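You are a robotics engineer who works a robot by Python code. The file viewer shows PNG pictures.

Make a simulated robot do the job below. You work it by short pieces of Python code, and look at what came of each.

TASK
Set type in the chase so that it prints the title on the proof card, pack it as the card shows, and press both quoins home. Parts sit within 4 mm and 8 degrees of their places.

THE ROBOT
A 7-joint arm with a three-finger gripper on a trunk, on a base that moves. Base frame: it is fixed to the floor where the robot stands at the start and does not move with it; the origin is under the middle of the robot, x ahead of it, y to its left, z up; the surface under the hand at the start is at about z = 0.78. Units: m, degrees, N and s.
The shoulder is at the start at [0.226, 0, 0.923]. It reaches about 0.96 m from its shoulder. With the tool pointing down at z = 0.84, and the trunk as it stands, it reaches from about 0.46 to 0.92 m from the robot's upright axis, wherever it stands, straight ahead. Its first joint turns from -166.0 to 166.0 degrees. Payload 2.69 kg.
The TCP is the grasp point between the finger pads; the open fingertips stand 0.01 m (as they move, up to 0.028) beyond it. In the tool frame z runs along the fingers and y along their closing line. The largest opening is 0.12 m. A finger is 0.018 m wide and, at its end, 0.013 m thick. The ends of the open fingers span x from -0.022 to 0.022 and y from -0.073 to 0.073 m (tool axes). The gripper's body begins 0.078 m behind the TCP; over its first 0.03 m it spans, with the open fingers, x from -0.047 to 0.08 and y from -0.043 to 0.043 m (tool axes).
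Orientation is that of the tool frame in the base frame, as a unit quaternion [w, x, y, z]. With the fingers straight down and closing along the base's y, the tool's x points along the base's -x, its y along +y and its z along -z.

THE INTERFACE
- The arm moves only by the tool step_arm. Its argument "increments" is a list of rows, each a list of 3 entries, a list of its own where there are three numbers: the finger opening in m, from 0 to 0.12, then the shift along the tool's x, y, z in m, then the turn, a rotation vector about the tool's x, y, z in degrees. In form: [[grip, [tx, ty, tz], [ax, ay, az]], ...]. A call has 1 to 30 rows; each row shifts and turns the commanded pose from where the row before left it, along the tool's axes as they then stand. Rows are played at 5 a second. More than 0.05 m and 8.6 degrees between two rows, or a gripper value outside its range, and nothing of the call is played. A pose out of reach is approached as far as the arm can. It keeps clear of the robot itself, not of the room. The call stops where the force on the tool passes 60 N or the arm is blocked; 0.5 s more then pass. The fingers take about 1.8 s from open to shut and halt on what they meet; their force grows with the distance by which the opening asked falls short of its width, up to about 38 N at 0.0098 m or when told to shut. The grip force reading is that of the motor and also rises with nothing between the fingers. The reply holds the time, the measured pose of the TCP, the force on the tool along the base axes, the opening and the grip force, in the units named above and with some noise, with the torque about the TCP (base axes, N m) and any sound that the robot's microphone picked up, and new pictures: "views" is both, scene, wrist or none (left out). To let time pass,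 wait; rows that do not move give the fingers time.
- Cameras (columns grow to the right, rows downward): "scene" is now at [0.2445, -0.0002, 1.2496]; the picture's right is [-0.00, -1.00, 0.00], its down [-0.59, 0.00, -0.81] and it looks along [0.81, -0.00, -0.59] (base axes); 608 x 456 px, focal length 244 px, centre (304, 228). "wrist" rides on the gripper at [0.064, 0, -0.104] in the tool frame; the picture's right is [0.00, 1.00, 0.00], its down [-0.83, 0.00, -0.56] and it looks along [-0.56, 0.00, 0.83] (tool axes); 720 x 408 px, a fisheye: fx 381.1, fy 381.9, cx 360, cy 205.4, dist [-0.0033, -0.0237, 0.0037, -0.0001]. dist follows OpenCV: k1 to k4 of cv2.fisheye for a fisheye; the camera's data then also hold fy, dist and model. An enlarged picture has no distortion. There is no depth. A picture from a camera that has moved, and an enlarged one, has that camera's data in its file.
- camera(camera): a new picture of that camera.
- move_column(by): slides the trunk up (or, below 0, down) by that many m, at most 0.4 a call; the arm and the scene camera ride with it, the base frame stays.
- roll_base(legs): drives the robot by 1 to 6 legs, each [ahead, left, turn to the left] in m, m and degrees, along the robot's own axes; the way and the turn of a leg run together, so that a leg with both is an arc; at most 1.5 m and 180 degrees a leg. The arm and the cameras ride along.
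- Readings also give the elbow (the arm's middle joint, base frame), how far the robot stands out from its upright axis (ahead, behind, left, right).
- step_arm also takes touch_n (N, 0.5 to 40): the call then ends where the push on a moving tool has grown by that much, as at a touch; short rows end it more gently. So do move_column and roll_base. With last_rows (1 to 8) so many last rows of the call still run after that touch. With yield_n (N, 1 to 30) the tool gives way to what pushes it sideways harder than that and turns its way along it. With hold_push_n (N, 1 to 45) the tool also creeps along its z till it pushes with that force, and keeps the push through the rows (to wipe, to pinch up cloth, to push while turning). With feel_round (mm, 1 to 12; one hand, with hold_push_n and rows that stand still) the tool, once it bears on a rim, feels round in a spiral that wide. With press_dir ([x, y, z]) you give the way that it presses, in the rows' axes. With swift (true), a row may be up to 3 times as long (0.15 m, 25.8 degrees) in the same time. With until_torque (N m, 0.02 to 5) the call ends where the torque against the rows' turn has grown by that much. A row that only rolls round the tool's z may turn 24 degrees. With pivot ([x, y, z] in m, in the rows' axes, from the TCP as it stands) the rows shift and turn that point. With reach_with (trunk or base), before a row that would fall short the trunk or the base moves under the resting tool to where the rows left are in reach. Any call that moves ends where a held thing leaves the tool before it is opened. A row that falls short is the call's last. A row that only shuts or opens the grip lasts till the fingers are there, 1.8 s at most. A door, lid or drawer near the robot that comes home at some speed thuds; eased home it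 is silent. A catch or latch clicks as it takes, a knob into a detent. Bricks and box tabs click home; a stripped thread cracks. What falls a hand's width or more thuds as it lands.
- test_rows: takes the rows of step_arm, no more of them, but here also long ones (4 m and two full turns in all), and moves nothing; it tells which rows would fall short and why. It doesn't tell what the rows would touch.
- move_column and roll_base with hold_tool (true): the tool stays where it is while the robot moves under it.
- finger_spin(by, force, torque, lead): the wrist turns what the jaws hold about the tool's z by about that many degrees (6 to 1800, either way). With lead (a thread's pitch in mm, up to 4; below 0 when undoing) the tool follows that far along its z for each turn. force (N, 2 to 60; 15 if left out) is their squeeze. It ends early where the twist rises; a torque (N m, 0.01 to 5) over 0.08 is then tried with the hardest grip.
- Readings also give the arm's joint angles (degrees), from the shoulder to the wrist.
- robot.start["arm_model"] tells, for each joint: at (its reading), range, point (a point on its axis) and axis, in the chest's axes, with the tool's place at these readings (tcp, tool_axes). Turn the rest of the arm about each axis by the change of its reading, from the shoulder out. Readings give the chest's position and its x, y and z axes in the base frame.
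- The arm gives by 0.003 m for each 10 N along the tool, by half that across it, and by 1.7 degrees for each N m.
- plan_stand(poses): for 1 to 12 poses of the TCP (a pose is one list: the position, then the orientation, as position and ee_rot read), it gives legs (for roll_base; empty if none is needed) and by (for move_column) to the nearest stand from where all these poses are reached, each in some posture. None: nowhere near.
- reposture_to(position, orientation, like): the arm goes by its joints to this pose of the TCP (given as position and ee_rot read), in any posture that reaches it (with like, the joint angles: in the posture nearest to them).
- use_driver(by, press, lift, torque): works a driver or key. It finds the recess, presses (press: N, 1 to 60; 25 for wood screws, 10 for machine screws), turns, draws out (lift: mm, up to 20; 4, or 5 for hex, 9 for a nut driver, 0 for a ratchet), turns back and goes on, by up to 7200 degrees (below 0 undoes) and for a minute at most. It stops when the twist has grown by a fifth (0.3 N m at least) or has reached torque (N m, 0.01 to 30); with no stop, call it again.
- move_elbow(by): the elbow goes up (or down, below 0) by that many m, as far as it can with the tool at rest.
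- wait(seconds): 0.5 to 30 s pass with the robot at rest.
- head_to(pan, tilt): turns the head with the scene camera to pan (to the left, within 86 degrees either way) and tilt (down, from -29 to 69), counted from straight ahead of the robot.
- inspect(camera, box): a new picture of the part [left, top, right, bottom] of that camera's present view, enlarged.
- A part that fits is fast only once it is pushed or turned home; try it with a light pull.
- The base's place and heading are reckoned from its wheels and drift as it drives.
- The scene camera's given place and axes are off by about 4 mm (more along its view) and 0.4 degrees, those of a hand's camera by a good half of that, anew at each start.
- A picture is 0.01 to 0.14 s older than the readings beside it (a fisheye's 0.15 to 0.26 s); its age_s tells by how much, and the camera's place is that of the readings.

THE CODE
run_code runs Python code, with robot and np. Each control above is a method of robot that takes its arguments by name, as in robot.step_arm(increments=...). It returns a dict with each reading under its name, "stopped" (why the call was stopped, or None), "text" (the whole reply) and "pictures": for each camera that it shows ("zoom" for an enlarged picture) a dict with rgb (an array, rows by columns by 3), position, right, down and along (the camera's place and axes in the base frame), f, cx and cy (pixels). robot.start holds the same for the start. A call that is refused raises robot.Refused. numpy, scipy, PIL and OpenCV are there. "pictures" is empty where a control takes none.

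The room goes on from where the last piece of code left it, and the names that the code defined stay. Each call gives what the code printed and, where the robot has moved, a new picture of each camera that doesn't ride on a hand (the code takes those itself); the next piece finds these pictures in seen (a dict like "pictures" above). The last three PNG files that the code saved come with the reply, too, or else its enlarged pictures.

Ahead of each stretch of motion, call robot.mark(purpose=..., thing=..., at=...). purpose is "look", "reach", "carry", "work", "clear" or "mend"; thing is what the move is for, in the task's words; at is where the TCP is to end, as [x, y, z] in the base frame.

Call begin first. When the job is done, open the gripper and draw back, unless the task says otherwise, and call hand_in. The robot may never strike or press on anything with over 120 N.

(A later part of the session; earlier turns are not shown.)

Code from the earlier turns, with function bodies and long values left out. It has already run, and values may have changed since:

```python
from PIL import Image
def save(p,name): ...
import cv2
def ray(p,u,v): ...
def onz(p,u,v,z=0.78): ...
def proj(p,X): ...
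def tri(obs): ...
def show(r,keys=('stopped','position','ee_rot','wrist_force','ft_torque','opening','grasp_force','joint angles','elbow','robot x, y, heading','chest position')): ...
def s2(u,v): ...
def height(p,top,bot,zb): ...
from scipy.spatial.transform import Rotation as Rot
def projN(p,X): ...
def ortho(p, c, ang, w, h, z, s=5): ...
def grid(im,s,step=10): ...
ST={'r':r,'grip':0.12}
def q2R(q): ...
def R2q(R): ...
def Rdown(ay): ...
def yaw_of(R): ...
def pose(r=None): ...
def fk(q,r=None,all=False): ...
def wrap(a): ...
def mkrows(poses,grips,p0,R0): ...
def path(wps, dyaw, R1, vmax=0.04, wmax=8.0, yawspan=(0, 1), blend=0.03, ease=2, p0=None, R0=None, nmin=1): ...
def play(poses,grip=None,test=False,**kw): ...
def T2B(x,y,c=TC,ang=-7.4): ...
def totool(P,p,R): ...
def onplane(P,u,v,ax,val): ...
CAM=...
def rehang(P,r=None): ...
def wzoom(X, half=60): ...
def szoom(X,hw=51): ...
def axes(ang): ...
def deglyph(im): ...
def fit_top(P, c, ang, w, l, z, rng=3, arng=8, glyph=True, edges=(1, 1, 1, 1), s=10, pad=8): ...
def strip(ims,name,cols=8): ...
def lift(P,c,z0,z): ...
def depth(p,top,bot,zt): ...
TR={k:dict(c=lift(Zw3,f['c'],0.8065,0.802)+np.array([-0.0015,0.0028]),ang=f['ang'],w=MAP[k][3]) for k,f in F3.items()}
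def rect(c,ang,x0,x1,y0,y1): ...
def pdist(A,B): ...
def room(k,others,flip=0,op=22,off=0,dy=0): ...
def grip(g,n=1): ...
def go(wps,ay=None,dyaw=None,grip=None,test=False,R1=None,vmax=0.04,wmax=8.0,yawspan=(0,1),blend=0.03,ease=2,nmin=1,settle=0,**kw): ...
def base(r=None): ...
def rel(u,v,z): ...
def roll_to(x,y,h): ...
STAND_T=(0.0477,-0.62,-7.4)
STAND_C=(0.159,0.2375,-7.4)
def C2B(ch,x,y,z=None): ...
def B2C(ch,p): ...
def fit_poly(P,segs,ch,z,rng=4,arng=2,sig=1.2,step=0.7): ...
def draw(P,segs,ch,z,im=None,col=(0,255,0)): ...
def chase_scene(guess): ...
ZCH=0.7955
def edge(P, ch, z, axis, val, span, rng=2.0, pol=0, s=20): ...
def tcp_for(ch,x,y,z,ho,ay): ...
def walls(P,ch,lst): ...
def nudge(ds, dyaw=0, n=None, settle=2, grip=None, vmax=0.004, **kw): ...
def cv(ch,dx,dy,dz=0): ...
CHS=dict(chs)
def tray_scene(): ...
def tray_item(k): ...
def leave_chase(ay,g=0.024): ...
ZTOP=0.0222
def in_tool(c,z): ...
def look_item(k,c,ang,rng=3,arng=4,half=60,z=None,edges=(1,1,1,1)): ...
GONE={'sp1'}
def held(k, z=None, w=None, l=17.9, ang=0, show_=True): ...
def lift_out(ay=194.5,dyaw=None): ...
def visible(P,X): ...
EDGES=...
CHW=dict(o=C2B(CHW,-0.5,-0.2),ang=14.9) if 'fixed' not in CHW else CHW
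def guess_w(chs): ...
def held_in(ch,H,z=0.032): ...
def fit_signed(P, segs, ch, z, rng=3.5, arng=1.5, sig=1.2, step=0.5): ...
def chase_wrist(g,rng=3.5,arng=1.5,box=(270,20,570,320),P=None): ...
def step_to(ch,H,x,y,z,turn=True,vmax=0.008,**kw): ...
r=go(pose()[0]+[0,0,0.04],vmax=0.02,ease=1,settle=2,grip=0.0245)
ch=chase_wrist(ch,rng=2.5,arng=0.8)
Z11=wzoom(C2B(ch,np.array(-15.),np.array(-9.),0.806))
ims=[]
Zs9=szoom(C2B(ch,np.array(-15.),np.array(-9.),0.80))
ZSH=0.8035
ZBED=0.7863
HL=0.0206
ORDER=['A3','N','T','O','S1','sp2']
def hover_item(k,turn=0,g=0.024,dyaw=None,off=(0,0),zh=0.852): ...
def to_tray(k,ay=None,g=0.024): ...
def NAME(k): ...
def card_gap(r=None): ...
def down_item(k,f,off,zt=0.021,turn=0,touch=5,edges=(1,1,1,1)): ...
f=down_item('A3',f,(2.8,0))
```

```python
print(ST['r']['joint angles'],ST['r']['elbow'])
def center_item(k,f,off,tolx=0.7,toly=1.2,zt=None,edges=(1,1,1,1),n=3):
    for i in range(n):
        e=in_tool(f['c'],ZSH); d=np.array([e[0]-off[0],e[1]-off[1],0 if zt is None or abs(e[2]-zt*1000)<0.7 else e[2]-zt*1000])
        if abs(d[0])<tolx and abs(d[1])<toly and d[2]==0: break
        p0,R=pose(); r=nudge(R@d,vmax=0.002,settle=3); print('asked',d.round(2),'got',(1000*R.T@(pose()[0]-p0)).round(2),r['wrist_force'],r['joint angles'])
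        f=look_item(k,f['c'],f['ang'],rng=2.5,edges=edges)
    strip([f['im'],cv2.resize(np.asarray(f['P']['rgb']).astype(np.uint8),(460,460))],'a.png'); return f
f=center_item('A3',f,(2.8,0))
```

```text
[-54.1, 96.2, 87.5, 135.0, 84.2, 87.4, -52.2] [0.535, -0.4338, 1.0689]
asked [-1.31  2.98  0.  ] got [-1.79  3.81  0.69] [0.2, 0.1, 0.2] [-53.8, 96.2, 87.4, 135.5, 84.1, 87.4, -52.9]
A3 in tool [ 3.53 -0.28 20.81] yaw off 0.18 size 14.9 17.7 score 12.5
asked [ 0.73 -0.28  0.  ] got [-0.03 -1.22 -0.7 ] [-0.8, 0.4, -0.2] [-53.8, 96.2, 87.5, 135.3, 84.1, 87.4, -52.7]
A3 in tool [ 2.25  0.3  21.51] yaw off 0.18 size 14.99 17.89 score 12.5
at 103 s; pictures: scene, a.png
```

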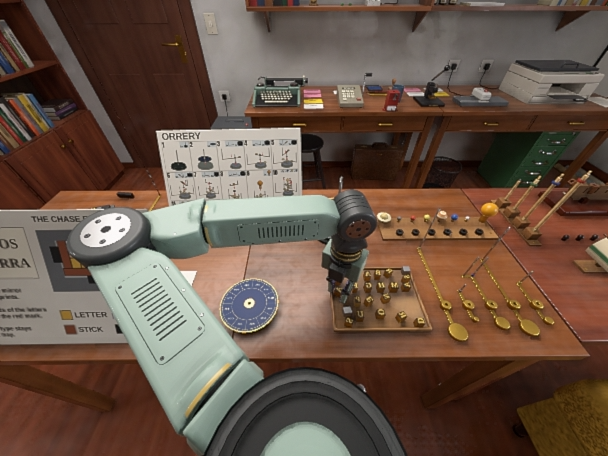

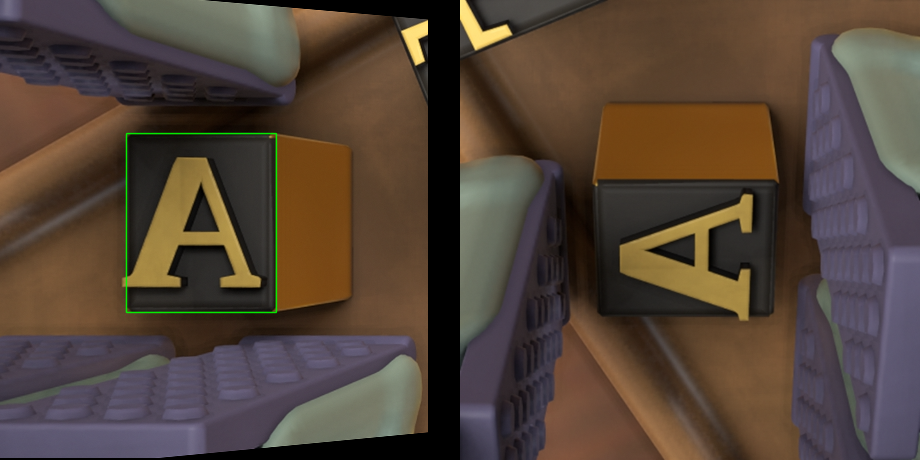

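```python
def take(k,f,x,y,ay=194.5,dyaw=None,g=0.015,wid=0.018,ang=0,w=None,l=17.9):
    ST['zt']=in_tool(f['c'],ZSH)[2]/1000-(0.0026 if k[:2]=='sp' and False else 0)
    r=grip(g,2); show(r,('wrist_force','opening','grasp_force'))
    if not(abs(r['opening']-wid)<0.0008 and r['grasp_force']>5): print('odd grip'); return None
    robot.mark(purpose='carry',thing=NAME(k)+' to its place in the chase',at=list(C2B(CHW,np.array(float(x)),np.array(float(y)),0.83)))
    lift_out(ay,dyaw); H=held(k,ang=ang,w=w,l=l); GONE.add(k); H['zt']=ST['zt']; H['k']=k; strip([H['im']],'c.png')
    if H['score']<9 or abs(H['dang'])>4: print('odd hold'); return H
    r=roll_to(*STAND_C); show(r,('stopped','opening','robot x, y, heading')); H['ok']=True; return H
def over(H,x,y,z=0.862,turn=0):
    global CHS2,ch
    CHS2,P=chase_scene(CHS); print('scene chase',CHS2['o'],round(CHS2['ang'],2),round(CHS2['score'],2)); save(P,'b.png')
    g=guess_w(CHS2); ay=g['ang']+180+turn-H['dang']; h=tcp_for(g,x,y,z,H['ho'],ay)
    r=go([h+[-0.02,0.005,0.12],h+[0,0,0.04],h],ay=ay,blend=0.06,settle=3); show(r,('stopped','position','wrist_force','joint angles')); print('card',card_gap())
    ch=chase_wrist(g); Image.fromarray(ch['im']).save('a.png'); H['turn']=turn; return held_in(ch,H)
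def held_in(ch,H,z=0.032):
    p,R=pose(); c=B2C(ch,p+R@np.array([H['ho'][0]/1000,H['ho'][1]/1000,z])); a=wrap(yaw_of(R)-180-H.get('turn',0)+H['dang']-ch['ang']); print('held centre in the chase',c.round(2),'turned',round(a,2),'tilt',np.degrees(R[:2,2]).round(2),'z',p[2]); return c,a
H=take('A3',f,-35.5,-9)
if H and H.get('ok'): over(H,-35.5-5,-9-4.5)
```

```text
wrist_force: [0.1, 1.1, 0.6] | opening: 0.0181 | grasp_force: 11.2
stopped: None | position: [0.6721, -0.8693, 1.1149] | opening: 0.0181 | grasp_force: 11.2 | joint angles: [-32.1, 113.0, 63.0, 90.5, 64.2, 114.5, -1.8]
held A3 at [2.35 0.1 ] turned 0.0 size 15.0 17.9 score 16.8
stopped: None | opening: 0.0181 | robot x, y, heading: [0.1589, 0.2369, -8.1]
scene chase [ 1.0013 -0.0684] 13.5 4.25
stopped: None | position: [0.9708, -0.0253, 0.8632] | wrist_force: [-0.9, -0.2, -0.1] | joint angles: [-20.2, 95.7, 87.6, 68.4, 85.5, 94.2, 19.4]
card 0.178
chase [ 0.9985 -0.0636] 13.8 moved [-1.97  1.55 -0.44] score 3.34 65
held centre in the chase [-41.4  -17.91] turned 0.49 tilt [-0.14 -0.18] z 0.8632
at 116 s; pictures: scene, c.png, b.png, a.png
```

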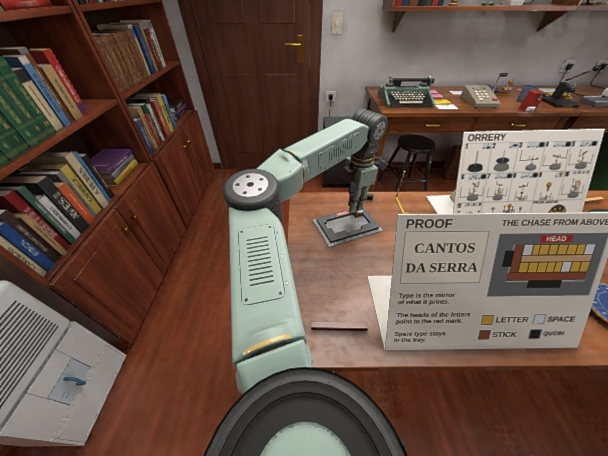

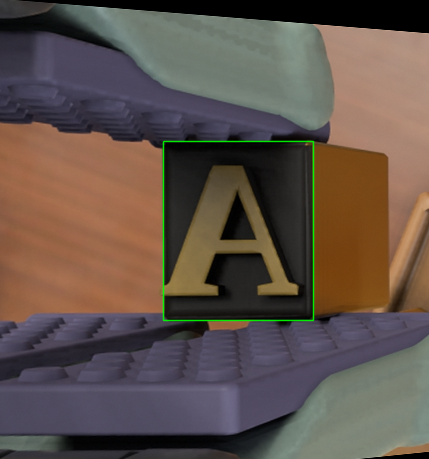

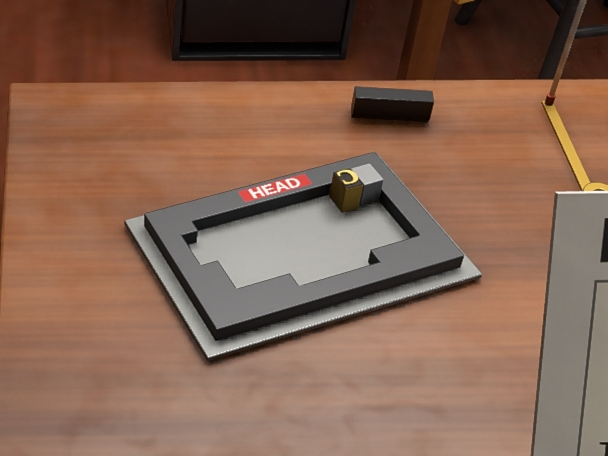

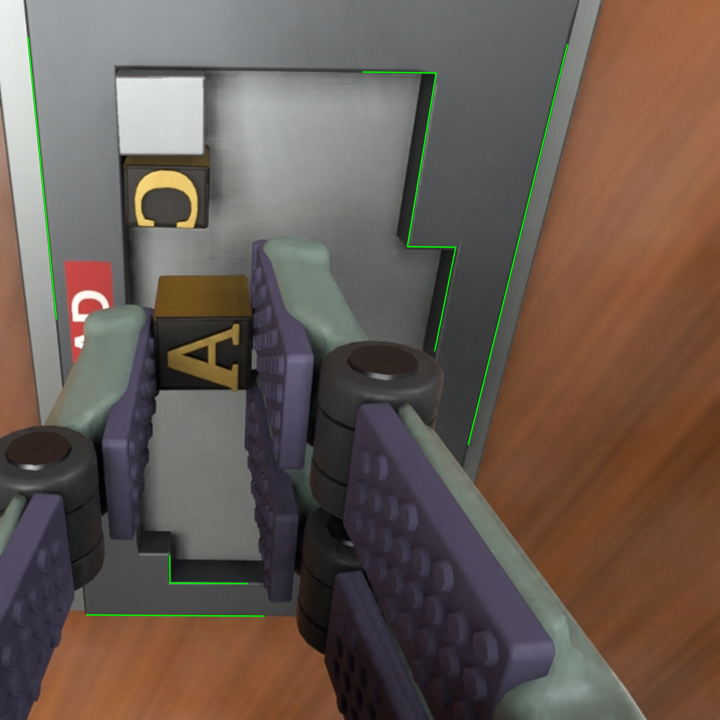

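```python
ZBED=0.7858
def chase_wrist(g,rng=3.5,arng=1.5,box=(270,0,590,320),P=None):
    P=P or rehang(robot.inspect(camera='wrist',box=list(box))['pictures']['zoom']); segs=[]; cam=B2C(g,P['position'])
    for j,(a,b) in enumerate(EDGES):
        a=np.array(a,float);b=np.array(b,float); t=(b-a)/np.linalg.norm(b-a); nrm=np.array([-t[1],t[0]])*(1 if j<4 else -1); n=max(1,int(np.linalg.norm(b-a)/5))
        po=-1 if (cam-a)@nrm>0 else 1
        for i in range(n):
            s=np.array([a+(b-a)*i/n,a+(b-a)*(i+1)/n])
            if visible(P,C2B(g,s[:,0],s[:,1],ZCH)).all(): segs.append((s[0],s[1],nrm,po))
    ch=fit_signed(P,segs,g,ZCH,rng=rng,arng=arng); d=ch['d']
    c=[(fit_signed(P,segs,ch,ZCH+dz,rng=0.5,arng=0,step=0.5),dz) for dz in np.arange(-0.002,0.00201,0.0004)]; ch,dz=max(c,key=lambda t:t[0]['score'])
    ch['dz']=dz; ch['im']=draw(P,[s[:2] for s in segs],ch,ZCH+dz); ch['P']=P
    print('chase',ch['o'],round(ch['ang'],2),'moved',d.round(2),'dz',round(dz*1000,1),'score',round(ch['score'],2),len(segs)); return ch
def step_to(ch,H,x,y,z,turn=True,vmax=0.008,first=None,**kw):
    p,R=pose(); c=B2C(ch,p+R@np.array([H['ho'][0]/1000,H['ho'][1]/1000,0.032])); a=wrap(yaw_of(R)-180-H.get('turn',0)+H['dang']-ch['ang']); dz=1000*(z+ch.get('dz',0)-p[2])
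    ds=[cv(ch,x-c[0],y-c[1],dz)] if first is None else [cv(ch,x-c[0],y-c[1],dz*first),cv(ch,0,0,dz*(1-first))]
    kw.setdefault('settle',3); r=nudge(ds,dyaw=-a if turn else 0,vmax=vmax,**kw); F=np.array(r['wrist_force']); rt,up=axes(ch['ang'])
    print('stopped',r['stopped'],'| force right, head, up',np.round([F[:2]@rt,F[:2]@up,F[2]],1)); return r
def check(H,name='b.png'):
    global ch
    ch=chase_wrist(ch,rng=3,arng=0.8); c,a=held_in(ch,H); print('   bottom over bed',round(1000*(pose()[0][2]-ch['dz']-H['zt']-H.get('h',HL)-ZBED),1))
    Z=rehang(robot.inspect(camera='wrist',box=[280,40,460,220])['pictures']['zoom']); strip([ch['im'],np.asarray(Z['rgb']).astype(np.uint8)],name); return c,a
zb=ZBED+H['zt']+HL
step_to(ch,H,-35.5-3.8,-9-4,zb+0.0018,touch_n=4); check(H,'a.png')
```

```text
stopped None | force right, head, up [ 0.1 -0.5 -0.2]
chase [ 0.9986 -0.0655] 13.88 moved [ 1.89 -0.29  0.08] dz -0.4 score 3.18 97
held centre in the chase [-38.03  -9.38] turned -0.08 tilt [-0.14 -0.18] z 0.8294
   bottom over bed 1.9
at 118 s; pictures: scene, a.png
```

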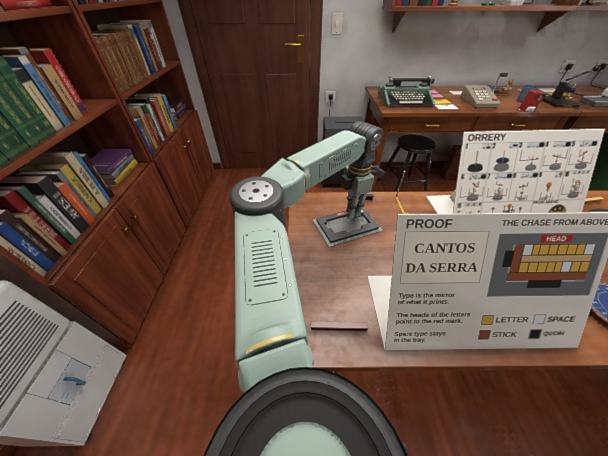

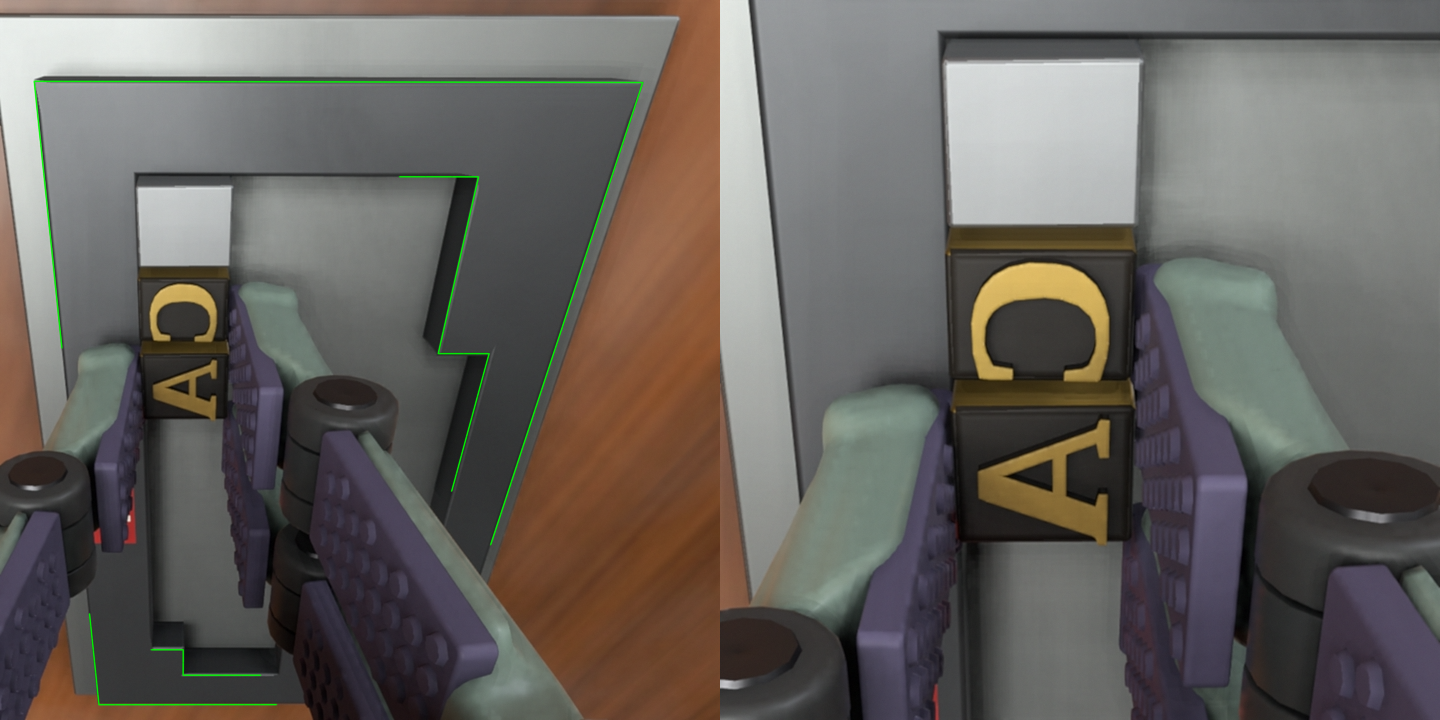

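```python
step_to(ch,H,-35.4,-9.2,zb+0.0002,turn=False,vmax=0.0012); check(H,'a.png')
```

```text
stopped None | force right, head, up [-1.4 -2.   1.3]
chase [ 0.9985 -0.065 ] 13.85 moved [-0.45  0.5   0.2 ] dz -1.2 score 3.32 98
held centre in the chase [-36.67  -9.37] turned -0.13 tilt [-0.3 -0.2] z 0.8272
   bottom over bed 0.5
at 120 s; pictures: scene, a.png
```

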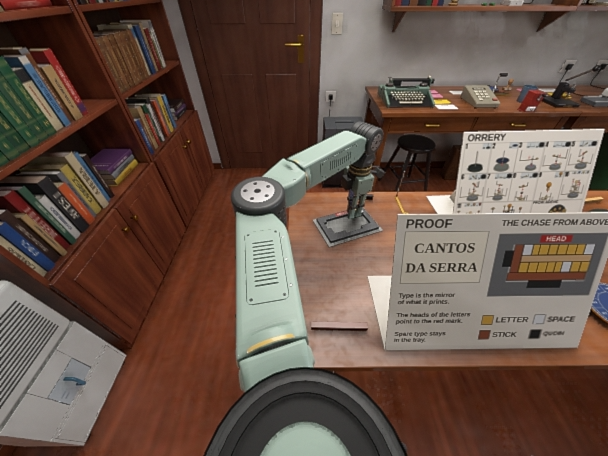

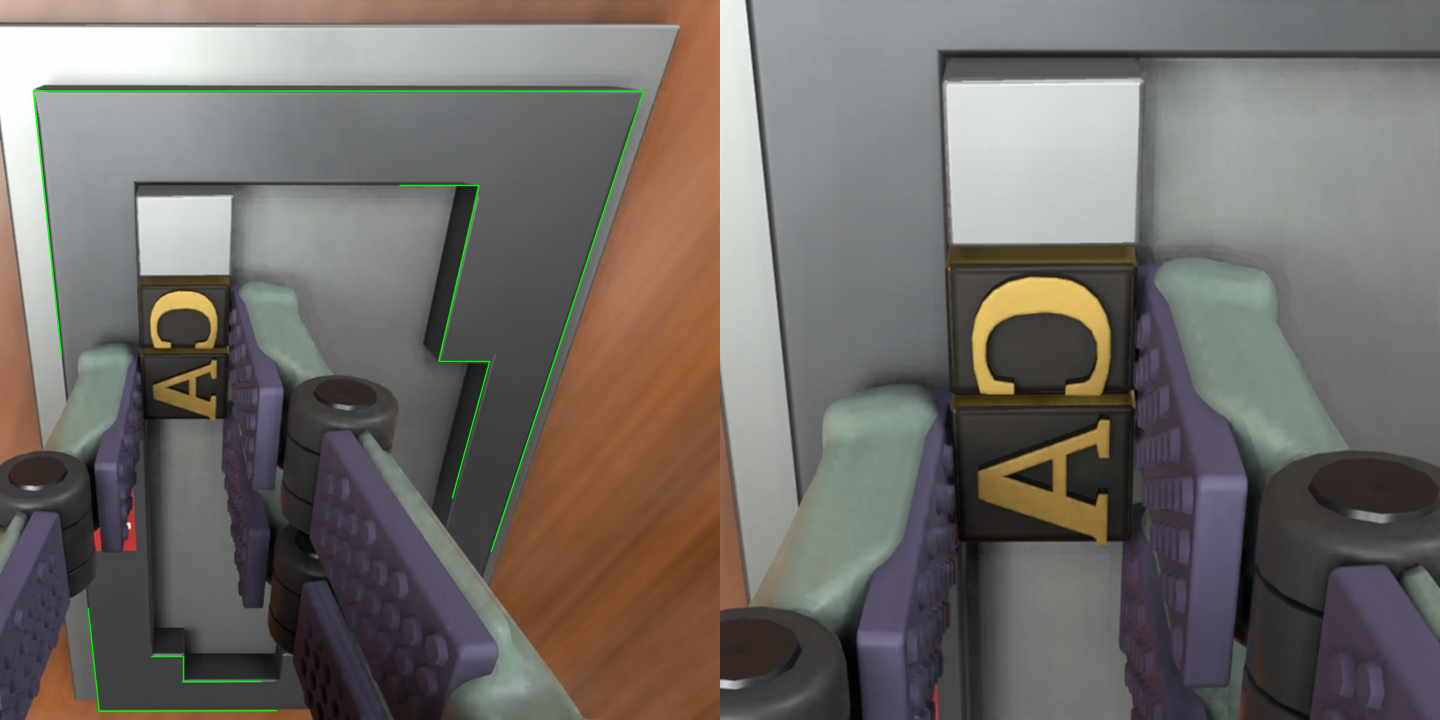

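```python
def push(dx,dy,dz=0,**kw):
    kw.setdefault('settle',3); kw.setdefault('vmax',0.0012); r=nudge(cv(ch,dx,dy,dz),**kw); F=np.array(r['wrist_force']); rt,up=axes(ch['ang'])
    print('stopped',r['stopped'],'| force right, head, up',np.round([F[:2]@rt,F[:2]@up,F[2]],1),r['opening']); return r
push(1.4,-0.4); check(H,'a.png')
```

```text
stopped None | force right, head, up [-2.2 -1.6  0.2] 0.0181
chase [ 0.9993 -0.0645] 13.81 moved [-0.33  0.89 -0.05] dz 0.4 score 3.15 96
held centre in the chase [-35.65  -9.34] turned -0.09 tilt [-0.23 -0.11] z 0.8288
   bottom over bed 0.5
at 121 s; pictures: scene, a.png
```

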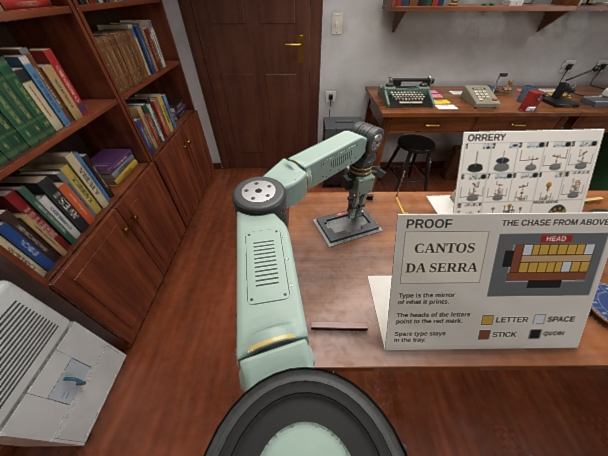

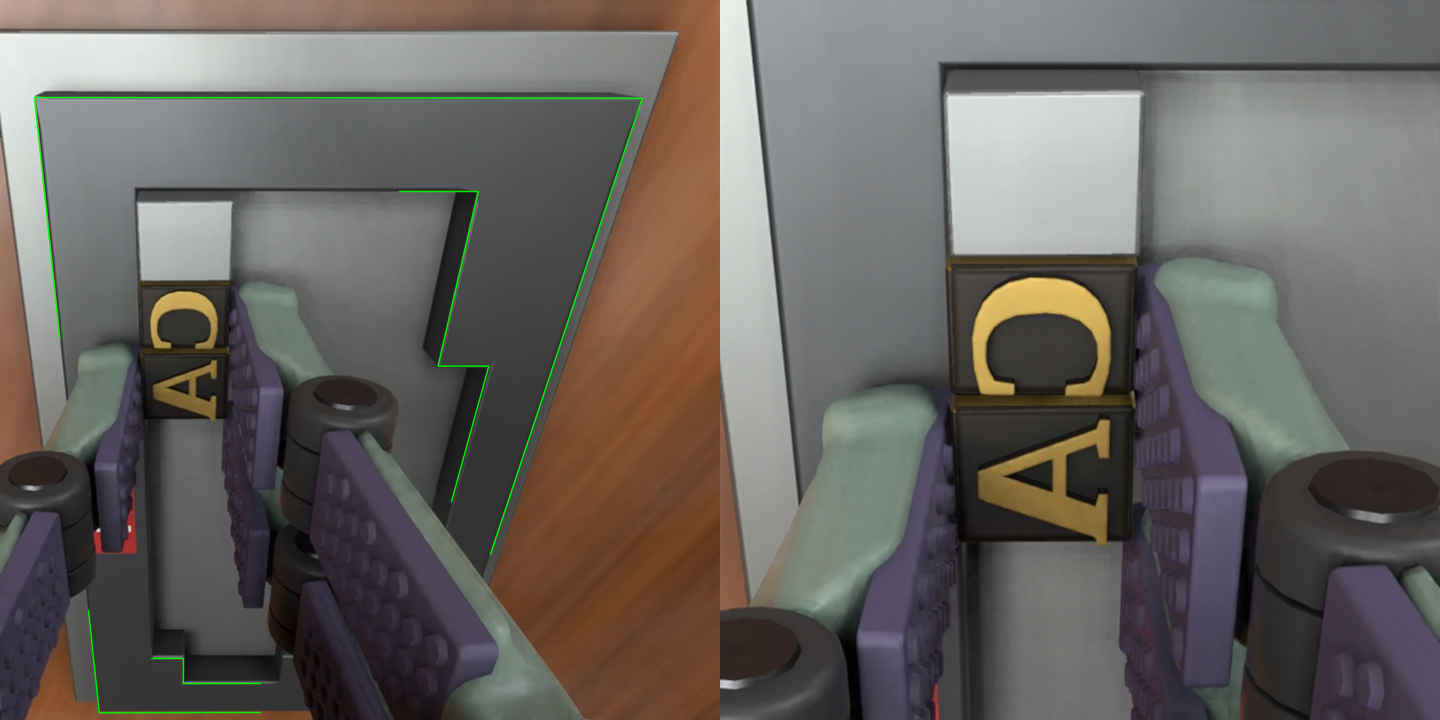

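```python
def clear(k,others,flip=0,op=24,x=0,dy=0):
    # x: the piece's centre along the tool's x; dy: the hand's shift toward the thumb
    t=TR[k]; a=t['ang']+flip; h=op/2; off=-x
    fs=dict(thumb=rect(t['c'],a,-9+off,9+off,h+dy,h+13+dy),A=rect(t['c'],a,4+off,22+off,-h-13+dy,-h+dy),B=rect(t['c'],a,-22+off,-4+off,-h-13+dy,-h+dy))
    out=[(round(pdist(fp,rect(TR[o]['c'],TR[o]['ang'],-TR[o]['w']/2,TR[o]['w']/2,-9,9)),1),fn,o) for fn,fp in fs.items() for o in others if o!=k and np.linalg.norm(TR[o]['c']-t['c'])<0.06]
    return [(float(a),b,c) for a,b,c in sorted(out)[:2]]
left=[j for j in TR if j not in GONE]
for k,oth in (('N',left),('T',left),('O',[j for j in left if j!='N']),('S1',left),('S2',left),('sp2',left),('sp3',left)):
    print(k)
    for x in (0,1.5,3,4.5,6,7.5): print('  ',x,clear(k,oth,x=x,op=23),'| turned 8:',clear(k,oth,8,x=x,op=25)[:1],clear(k,oth,-8,x=x,op=25)[:1],'| flipped',clear(k,oth,180,x=x,op=23)[:1])
    print('   across',clear(k,oth,90,op=TR[k]['w']+5),clear(k,oth,-90,op=TR[k]['w']+5))
```

```text
N
   0 [(-0.7, 'A', 'M'), (1.7, 'A', 'H')] | turned 8: [(-0.8, 'A', 'H')] [(-3.6, 'A', 'M')] | flipped [(5.0, 'A', 'O')]
   1.5 [(-0.7, 'A', 'M'), (2.1, 'A', 'H')] | turned 8: [(-0.2, 'A', 'H')] [(-2.1, 'A', 'M')] | flipped [(5.0, 'thumb', 'M')]
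   3 [(-0.7, 'A', 'M'), (2.5, 'A', 'H')] | turned 8: [(0.2, 'A', 'M')] [(-0.6, 'A', 'M')] | flipped [(3.6, 'thumb', 'M')]
   4.5 [(-0.7, 'A', 'M'), (2.9, 'A', 'H')] | turned 8: [(0.2, 'A', 'M')] [(0.9, 'A', 'M')] | flipped [(2.1, 'thumb', 'M')]
   6 [(-0.2, 'A', 'M'), (4.4, 'A', 'H')] | turned 8: [(0.2, 'A', 'M')] [(2.3, 'A', 'M')] | flipped [(0.7, 'thumb', 'M')]
   7.5 [(1.2, 'A', 'M'), (5.9, 'A', 'H')] | turned 8: [(0.2, 'A', 'M')] [(3.8, 'A', 'M')] | flipped [(-0.7, 'thumb', 'M')]
   across [(-2.6, 'B', 'H'), (1.1, 'A', 'H')] [(-2.4, 'thumb', 'H'), (4.8, 'B', 'O')]
T
   0 [(13.6, 'A', 'F'), (13.6, 'B', 'F')] | turned 8: [(10.0, 'B', 'F')] [(13.3, 'A', 'F')] | flipped [(13.6, 'thumb', 'F')]
   1.5 [(13.6, 'A', 'F'), (13.6, 'B', 'F')] | turned 8: [(9.9, 'B', 'F')] [(13.3, 'A', 'F')] | flipped [(13.6, 'thumb', 'F')]
   3 [(13.6, 'A', 'F'), (13.6, 'B', 'F')] | turned 8: [(9.7, 'B', 'F')] [(13.3, 'A', 'F')] | flipped [(13.6, 'thumb', 'F')]
   4.5 [(13.6, 'A', 'F'), (13.6, 'B', 'F')] | turned 8: [(9.5, 'B', 'F')] [(13.3, 'A', 'F')] | flipped [(13.6, 'thumb', 'F')]
   6 [(13.6, 'A', 'F'), (13.7, 'B', 'F')] | turned 8: [(9.3, 'B', 'F')] [(13.3, 'A', 'F')] | flipped [(13.6, 'thumb', 'F')]
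   7.5 [(13.6, 'A', 'F'), (13.7, 'B', 'F')] | turned 8: [(9.2, 'B', 'F')] [(13.3, 'A', 'F')] | flipped [(13.6, 'thumb', 'F')]
   across [(17.4, 'B', 'F'), (29.2, 'thumb', 'F')] [(16.2, 'A', 'F'), (29.1, 'thumb', 'F')]
O
   0 [(0.9, 'B', 'E'), (12.0, 'thumb', 'R2')] | turned 8: [(3.7, 'B', 'E')] [(-0.7, 'B', 'E')] | flipped [(12.0, 'A', 'R2')]
   1.5 [(-0.4, 'B', 'E'), (12.0, 'thumb', 'R2')] | turned 8: [(2.2, 'B', 'E')] [(-1.9, 'B', 'E')] | flipped [(12.0, 'A', 'R2')]
   3 [(-1.6, 'B', 'E'), (12.0, 'thumb', 'R2')] | turned 8: [(0.7, 'B', 'E')] [(-3.1, 'B', 'E')] | flipped [(12.0, 'A', 'R2')]
   4.5 [(-2.9, 'B', 'E'), (12.0, 'thumb', 'R2')] | turned 8: [(-0.8, 'B', 'E')] [(-4.2, 'B', 'E')] | flipped [(12.0, 'A', 'R2')]
   6 [(-4.2, 'B', 'E'), (12.0, 'thumb', 'R2')] | turned 8: [(-2.3, 'B', 'E')] [(-5.4, 'B', 'E')] | flipped [(12.0, 'A', 'R2')]
   7.5 [(-5.5, 'B', 'E'), (12.0, 'thumb', 'R2')] | turned 8: [(-3.8, 'B', 'E')] [(-6.6, 'B', 'E')] | flipped [(12.0, 'A', 'R2')]
   across [(8.1, 'thumb', 'E'), (16.1, 'A', 'R2')] [(1.4, 'A', 'E'), (14.8, 'B', 'E')]
S1
   0 [(-10.1, 'A', 'A2'), (3.4, 'B', 'R1')] | turned 8: [(-12.6, 'A', 'A2')] [(-5.7, 'A', 'A2')] | flipped [(-5.9, 'A', 'sp2')]
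   1.5 [(-9.3, 'A', 'A2'), (2.0, 'B', 'R1')] | turned 8: [(-12.0, 'A', 'A2')] [(-5.5, 'A', 'A2')] | flipped [(-4.4, 'A', 'sp2')]
   3 [(-7.8, 'A', 'A2'), (0.6, 'B', 'R1')] | turned 8: [(-10.6, 'A', 'A2')] [(-5.3, 'A', 'A2')] | flipped [(-2.9, 'A', 'sp2')]
   4.5 [(-6.3, 'A', 'A2'), (-0.5, 'B', 'R1')] | turned 8: [(-9.1, 'A', 'A2')] [(-3.8, 'A', 'A2')] | flipped [(-2.3, 'thumb', 'A2')]
   6 [(-4.8, 'A', 'A2'), (-0.5, 'B', 'R1')] | turned 8: [(-7.6, 'A', 'A2')] [(-2.3, 'A', 'A2')] | flipped [(-3.8, 'thumb', 'A2')]
   7.5 [(-3.3, 'A', 'A2'), (-0.5, 'B', 'R1')] | turned 8: [(-6.1, 'A', 'A2')] [(-0.8, 'A', 'A2')] | flipped [(-5.3, 'thumb', 'A2')]
   across [(-9.8, 'B', 'A2'), (-1.8, 'thumb', 'sp2')] [(-6.6, 'thumb', 'A2'), (-4.8, 'B', 'sp2')]
S2
   0 [(-7.1, 'B', 'sp3'), (5.2, 'thumb', 'U')] | turned 8: [(-2.7, 'B', 'sp3')] [(-9.7, 'B', 'sp3')] | flipped [(-7.8, 'A', 'U')]
   1.5 [(-7.9, 'B', 'sp3'), (3.7, 'thumb', 'U')] | turned 8: [(-3.3, 'B', 'sp3')] [(-10.7, 'B', 'sp3')] | flipped [(-6.3, 'A', 'U')]
   3 [(-8.7, 'B', 'sp3'), (2.2, 'thumb', 'U')] | turned 8: [(-3.9, 'B', 'sp3')] [(-11.7, 'B', 'sp3')] | flipped [(-4.8, 'A', 'U')]
   4.5 [(-9.5, 'B', 'sp3'), (0.7, 'thumb', 'U')] | turned 8: [(-4.5, 'B', 'sp3')] [(-12.6, 'B', 'sp3')] | flipped [(-3.3, 'A', 'U')]
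   6 [(-10.3, 'B', 'sp3'), (-0.8, 'thumb', 'U')] | turned 8: [(-5.1, 'B', 'sp3')] [(-13.6, 'B', 'sp3')] | flipped [(-1.8, 'A', 'U')]
   7.5 [(-11.1, 'B', 'sp3'), (-2.3, 'thumb', 'U')] | turned 8: [(-5.8, 'B', 'sp3')] [(-13.8, 'B', 'sp3')] | flipped [(-0.3, 'A', 'U')]
   across [(-2.8, 'thumb', 'sp3'), (3.9, 'thumb', 'U')] [(-6.9, 'A', 'sp3'), (-6.8, 'B', 'U')]
sp2
   0 [(1.3, 'A', 'S1'), (13.4, 'A', 'R1')] | turned 8: [(-0.7, 'A', 'S1')] [(4.1, 'A', 'S1')] | flipped [(11.9, 'B', 'S1')]
   1.5 [(2.7, 'A', 'S1'), (13.4, 'A', 'R1')] | turned 8: [(0.8, 'A', 'S1')] [(5.5, 'A', 'S1')] | flipped [(11.6, 'B', 'S1')]
   3 [(4.2, 'A', 'S1'), (13.4, 'A', 'R1')] | turned 8: [(2.3, 'A', 'S1')] [(6.9, 'A', 'S1')] | flipped [(11.0, 'thumb', 'S1')]
   4.5 [(5.7, 'A', 'S1'), (13.4, 'A', 'R1')] | turned 8: [(3.8, 'A', 'S1')] [(8.3, 'A', 'S1')] | flipped [(9.6, 'thumb', 'S1')]
   6 [(7.1, 'A', 'S1'), (13.4, 'A', 'R1')] | turned 8: [(5.3, 'A', 'S1')] [(9.7, 'A', 'S1')] | flipped [(8.1, 'thumb', 'S1')]
   7.5 [(8.6, 'A', 'S1'), (13.4, 'A', 'R1')] | turned 8: [(6.8, 'A', 'S1')] [(10.8, 'A', 'R1')] | flipped [(6.6, 'thumb', 'S1')]
   across [(-1.4, 'B', 'S1'), (4.4, 'A', 'S1')] [(-2.2, 'thumb', 'S1'), (21.4, 'thumb', 'A2')]
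sp3
   0 [(-2.9, 'thumb', 'U'), (0.3, 'A', 'S2')] | turned 8: [(-2.3, 'A', 'S2')] [(-5.0, 'thumb', 'U')] | flipped [(-6.6, 'B', 'U')]
   1.5 [(-1.4, 'thumb', 'U'), (1.1, 'A', 'S2')] | turned 8: [(-1.4, 'A', 'S2')] [(-4.3, 'thumb', 'U')] | flipped [(-6.7, 'B', 'U')]
   3 [(0.1, 'thumb', 'U'), (1.8, 'thumb', 'P')] | turned 8: [(-0.4, 'A', 'S2')] [(-2.8, 'thumb', 'U')] | flipped [(-6.9, 'B', 'U')]
   4.5 [(0.4, 'thumb', 'P'), (1.6, 'thumb', 'U')] | turned 8: [(-0.1, 'thumb', 'P')] [(-1.3, 'thumb', 'U')] | flipped [(-6.9, 'B', 'U')]
   6 [(-0.8, 'thumb', 'P'), (3.1, 'thumb', 'U')] | turned 8: [(-0.1, 'thumb', 'P')] [(0.2, 'thumb', 'U')] | flipped [(-6.9, 'B', 'U')]
   7.5 [(-0.8, 'thumb', 'P'), (4.3, 'A', 'S2')] | turned 8: [(-0.1, 'thumb', 'P')] [(0.5, 'thumb', 'P')] | flipped [(-6.9, 'B', 'U')]
   across [(-5.1, 'B', 'S2'), (-4.2, 'A', 'U')] [(-4.6, 'thumb', 'S2'), (1.7, 'B', 'P')]
at 121 s; pictures: none, as the robot has not moved
```

```python
def release(k,g=0.022):
    robot.mark(purpose='clear',thing=NAME(k)+' in the chase',at=list(rel(0.66,-0.14,1.115)))
    r=grip(g); show(r,('wrist_force','opening'))
def leave_chase(ay,g=0.024):
    p=pose()[0]; c=rel(0.66,-0.14,1.115)
    dy=wrap(ay-yaw_of(pose()[1])) if not isinstance(ay,tuple) else ay[1]
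    ay=ay if not isinstance(ay,tuple) else ay[0]; g0=ST['grip']
    r=go([p+[0,0,0.07],np.array([p[0]-0.04,p[1]+0.01,1.07]),c],ay=ay,dyaw=dy,blend=0.1,yawspan=(0.12,1),grip=lambda x:g if x[2]>p[2]+0.03 else g0,ease=3); show(r,('stopped','position','joint angles'))
    P=szoom(C2B(CHS2,-65.,-25.,0.80)); ST['after']=P
    Image.fromarray(np.asarray(P['rgb']).astype(np.uint8)[90:370,100:520]).resize((1050,700),Image.BICUBIC).save('c.png'); return r
release('A3',0.023); to_tray('N',g=0.023); f=hover_item('N',off=(7.5,0),g=0.023,zh=0.842)
```

```text
wrist_force: [-0.4, 3.6, 0.7] | opening: 0.0224
stopped: None | position: [0.7926, 0.0037, 1.1134] | joint angles: [-34.8, 119.3, 68.4, 90.9, 58.7, 108.3, -86.0]
stopped: None | robot x, y, heading: [0.0528, -0.5921, -7.8]
tray match 0.88 shift [-24.1213  11.1785] turn -1.25
stopped: None | position: [0.5277, -0.9037, 0.841] | wrist_force: [-0.2, 0.4, -0.4] | opening: 0.0224 | joint angles: [-25.1, 105.3, 89.5, 127.9, 77.6, 80.9, -119.9]
N in tool [ 6.14  2.42 37.5 ] yaw off -0.28 size 14.9 17.9 score 16.5
at 135 s; pictures: scene, c.png, b.png, a.png
```

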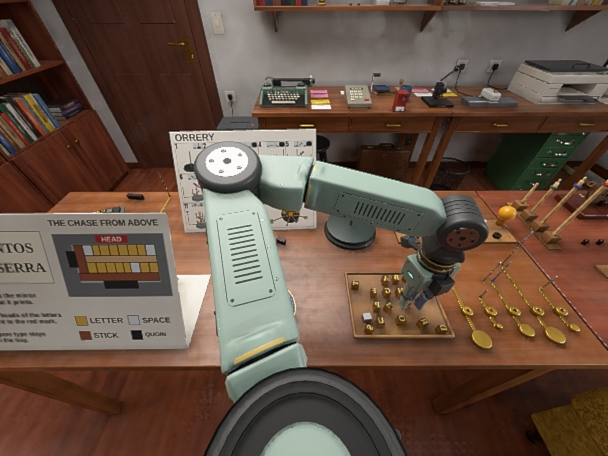

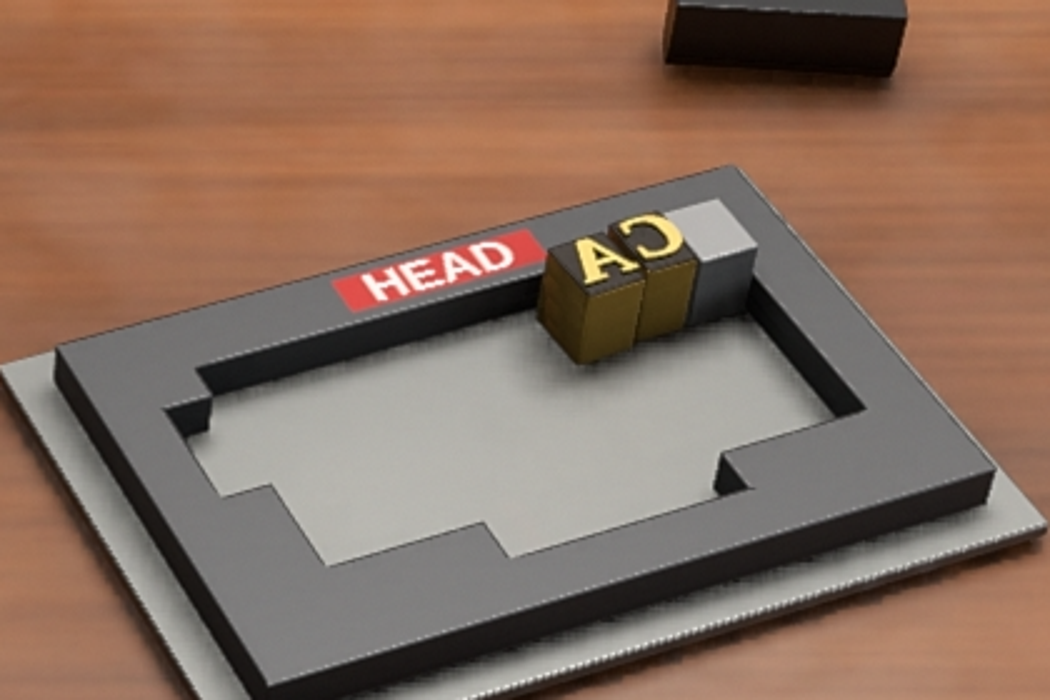

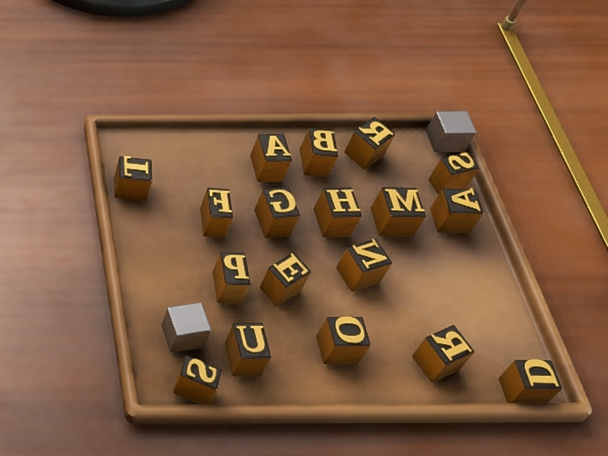

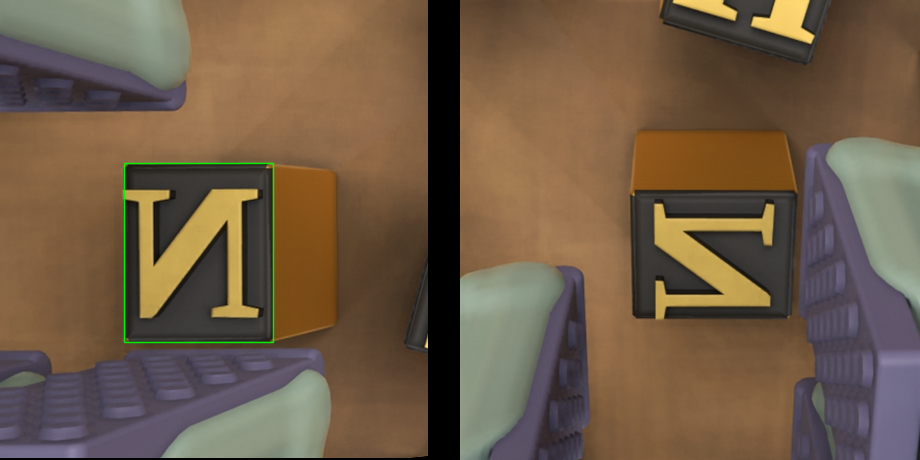

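```python
def aim(k,f,off,zt,turn=0,touch=4,edges=(1,1,1,1),dyaw=True,settle=3,vmax=0.004):
    p,R=pose(); e=in_tool(f['c'],ZSH); d=np.array([e[0]-off[0],e[1]-off[1],e[2]-zt*1000]); da=wrap(f['ang']+180+turn-yaw_of(R)) if dyaw else 0
    r=nudge(R@d,dyaw=da if abs(da)>0.6 else 0,vmax=vmax,settle=settle,touch_n=touch); print('asked',d.round(1),r['stopped'],r['wrist_force'])
    f2=look_item(k,f['c'],f['ang'],rng=3,edges=edges); strip([f2['im'],cv2.resize(np.asarray(f2['P']['rgb']).astype(np.uint8),(460,460))],'a.png'); return f2
f=aim('N',f,(7.5,0.3),0.032)
e=in_tool(f['c'],ZSH)
if abs(e[0]-7.5)<1.6 and abs(e[1]-0.3)<1.5: f=aim('N',f,(7.5,0.3),0.0215)
```

```text
asked [-1.4  2.1  5.5] None [-1.2, -0.7, -0.3]
N in tool [ 6.69 -2.04 33.59] yaw off -0.28 size 15.0 18.0 score 16.9
at 136 s; pictures: scene, a.png
```

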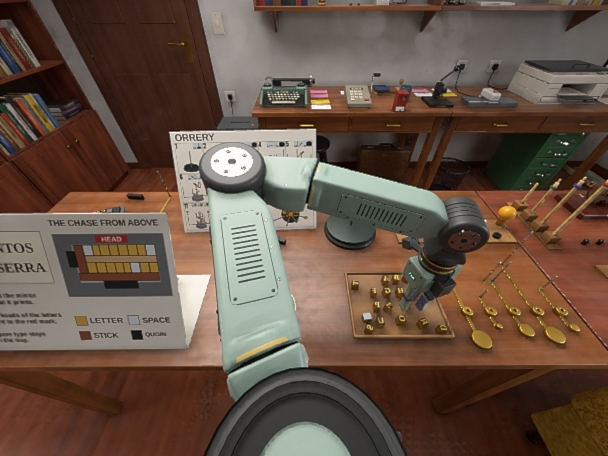

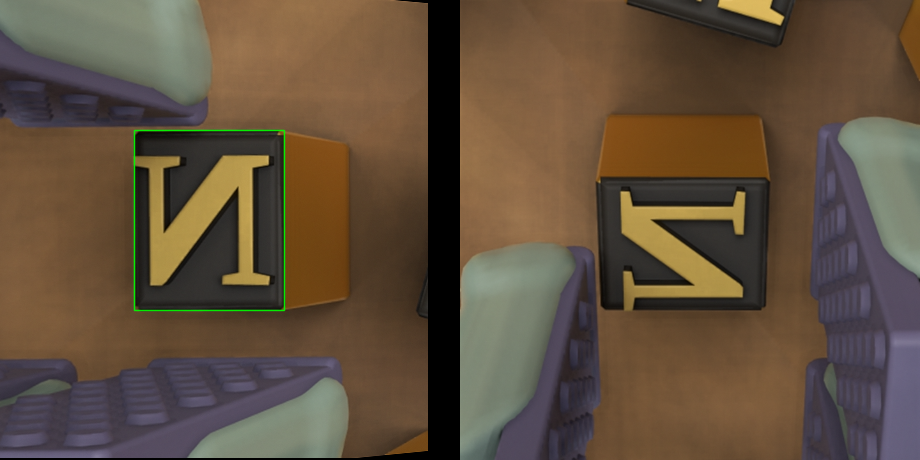

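```python
LOG=[]
def to_robot(p,R,r=None):
    c,h=base(r); Rz=Rot.from_euler('z',h,degrees=True).as_matrix(); return Rz.T@(p-[c[0],c[1],0]),Rz.T@R
def from_robot(p,R,r=None):
    c,h=base(r); Rz=Rot.from_euler('z',h,degrees=True).as_matrix(); return Rz@p+[c[0],c[1],0],Rz@R
def play(poses,grip=None,test=False,start=None,**kw):
    p0,R0=start or pose(); g=ST['grip'] if grip is None else grip
    grips=g if isinstance(g,(list,tuple)) else [g]*len(poses)
    rows=mkrows(poses,grips,p0,R0)
    if test: return robot.test_rows(increments=rows[:30])
    for i in range(0,len(rows),30):
        r=robot.step_arm(increments=rows[i:i+30],**kw); ST['r']=r; ST['grip']=grips[min(i+29,len(rows)-1)]; LOG.append(('arm',rows[i:i+30],{k:v for k,v in r.items() if k!='pictures'}))
        if r['stopped']: break
    return r
_roll_to=roll_to
def roll_to(x,y,h):
    r=_roll_to(x,y,h); LOG.append(('roll',None,{k:v for k,v in r.items() if k!='pictures'})); return r
LOG.append(('start',None,ST['r']))
f=aim('N',f,(7.5,0.3),0.0315,vmax=0.002)
e=in_tool(f['c'],ZSH)
if abs(e[0]-7.5)<1.6 and abs(e[1]-0.3)<1.5: f=aim('N',f,(7.5,0.3),0.0215)
```

```text
asked [-0.8 -2.3  2.1] None [0.7, -0.3, 0.0]
N in tool [ 8.58  1.62 29.9 ] yaw off -0.17 size 14.8 17.8 score 16.3
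asked [1.1 1.3 8.4] None [0.2, -0.3, 0.2]
N in tool [ 8.64  0.57 23.6 ] yaw off -0.28 size 14.9 17.8 score 15.6
at 139 s; pictures: scene, a.png
```

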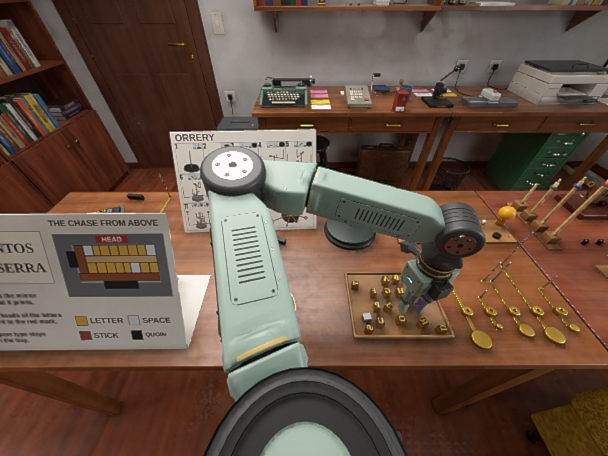

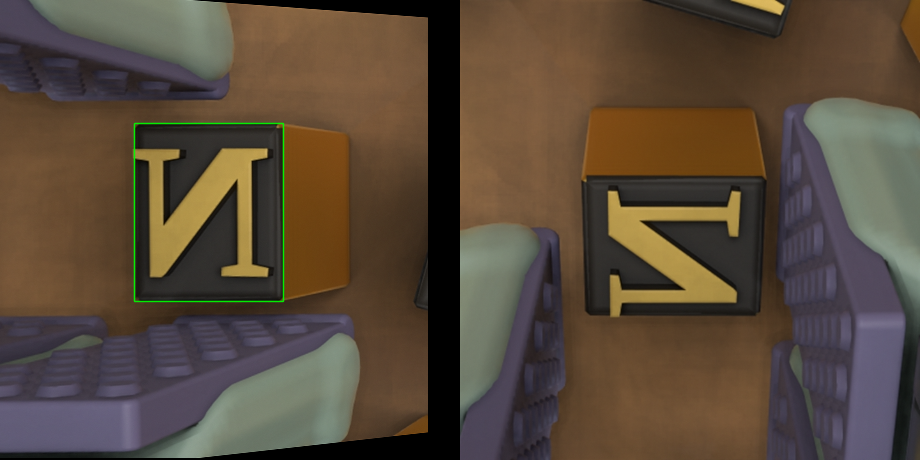

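```python
f=aim('N',f,(7.0,0.2),0.0212,vmax=0.002)
e=in_tool(f['c'],ZSH)
if abs(e[0]-7)<2 and abs(e[1])<2 and e[2]<23:
    def held(k,z=None,w=None,l=17.9,ang=0,c=(0,0)):
        p,R=pose(); z=z or ST.get('zt',ZTOP); w=w or TR[k]['w']-0.05
        P=rehang(robot.inspect(camera='wrist',box=[305,85,425,205])['pictures']['zoom'])
        Rn=Rdown(180); Q=dict(P,position=Rn@CAM['position'],right=Rn@CAM['right'],down=Rn@CAM['down'],along=Rn@CAM['along'])
        f=fit_top(Q,(Rn@np.array([ST.get('ex',0)/1000,0,0]))[:2],ang,w,l,-z,rng=2.5,arng=4,glyph=k[:2]!='sp',pad=14); ho=1000*Rn.T@np.array([*f['c'],0])
        f['ho']=ho[:2]; f['P']=P; f['dang']=f['ang']-ang
        print('held',k,'at',ho[:2].round(2),'turned',round(f['dang'],2),'size',round(f['w'],2),round(f['l'],2),'score',round(f['score'],1),'zt',round(z*1000,1)); return f
    _take=take
    def take(k,f,*a,**kw): ST['ex']=in_tool(f['c'],ZSH)[0]; return _take(k,f,*a,**kw)
    H=take('N',f,-50.5,-9)
    if H and H.get('ok'): over(H,-50.5-4.5,-9-4.5)
```

```text
asked [1.6 0.4 2.4] None [0.0, -0.4, 0.0]
N in tool [ 6.28  0.58 22.1 ] yaw off -0.12 size 15.0 18.0 score 15.5
wrist_force: [-0.2, 0.6, 0.2] | opening: 0.0182 | grasp_force: 11.2
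stopped: None | position: [0.6887, -0.8212, 1.113] | opening: 0.0182 | grasp_force: 11.5 | joint angles: [-33.1, 113.8, 63.9, 90.0, 63.9, 113.7, -0.2]
held N at [6.26 0.05] turned 0.0 size 14.9 18.0 score 16.4 zt 22.1
stopped: None | opening: 0.0182 | robot x, y, heading: [0.1446, 0.2212, -6.0]
scene chase [ 1.0044 -0.0684] 12.87 4.33
stopped: None | position: [0.9718, -0.0093, 0.8635] | wrist_force: [0.7, -0.4, -0.6] | joint angles: [-20.9, 96.7, 88.8, 67.5, 84.3, 94.0, 23.8]
card 0.179
chase [ 1.0028 -0.0668] 12.69 moved [ 1.07  2.6  -0.92] dz 0.0 score 4.24 61
held centre in the chase [-56.75 -17.57] turned 0.79 tilt [-0.02  0.16] z 0.8635
at 154 s; pictures: scene, c.png, b.png, a.png
```

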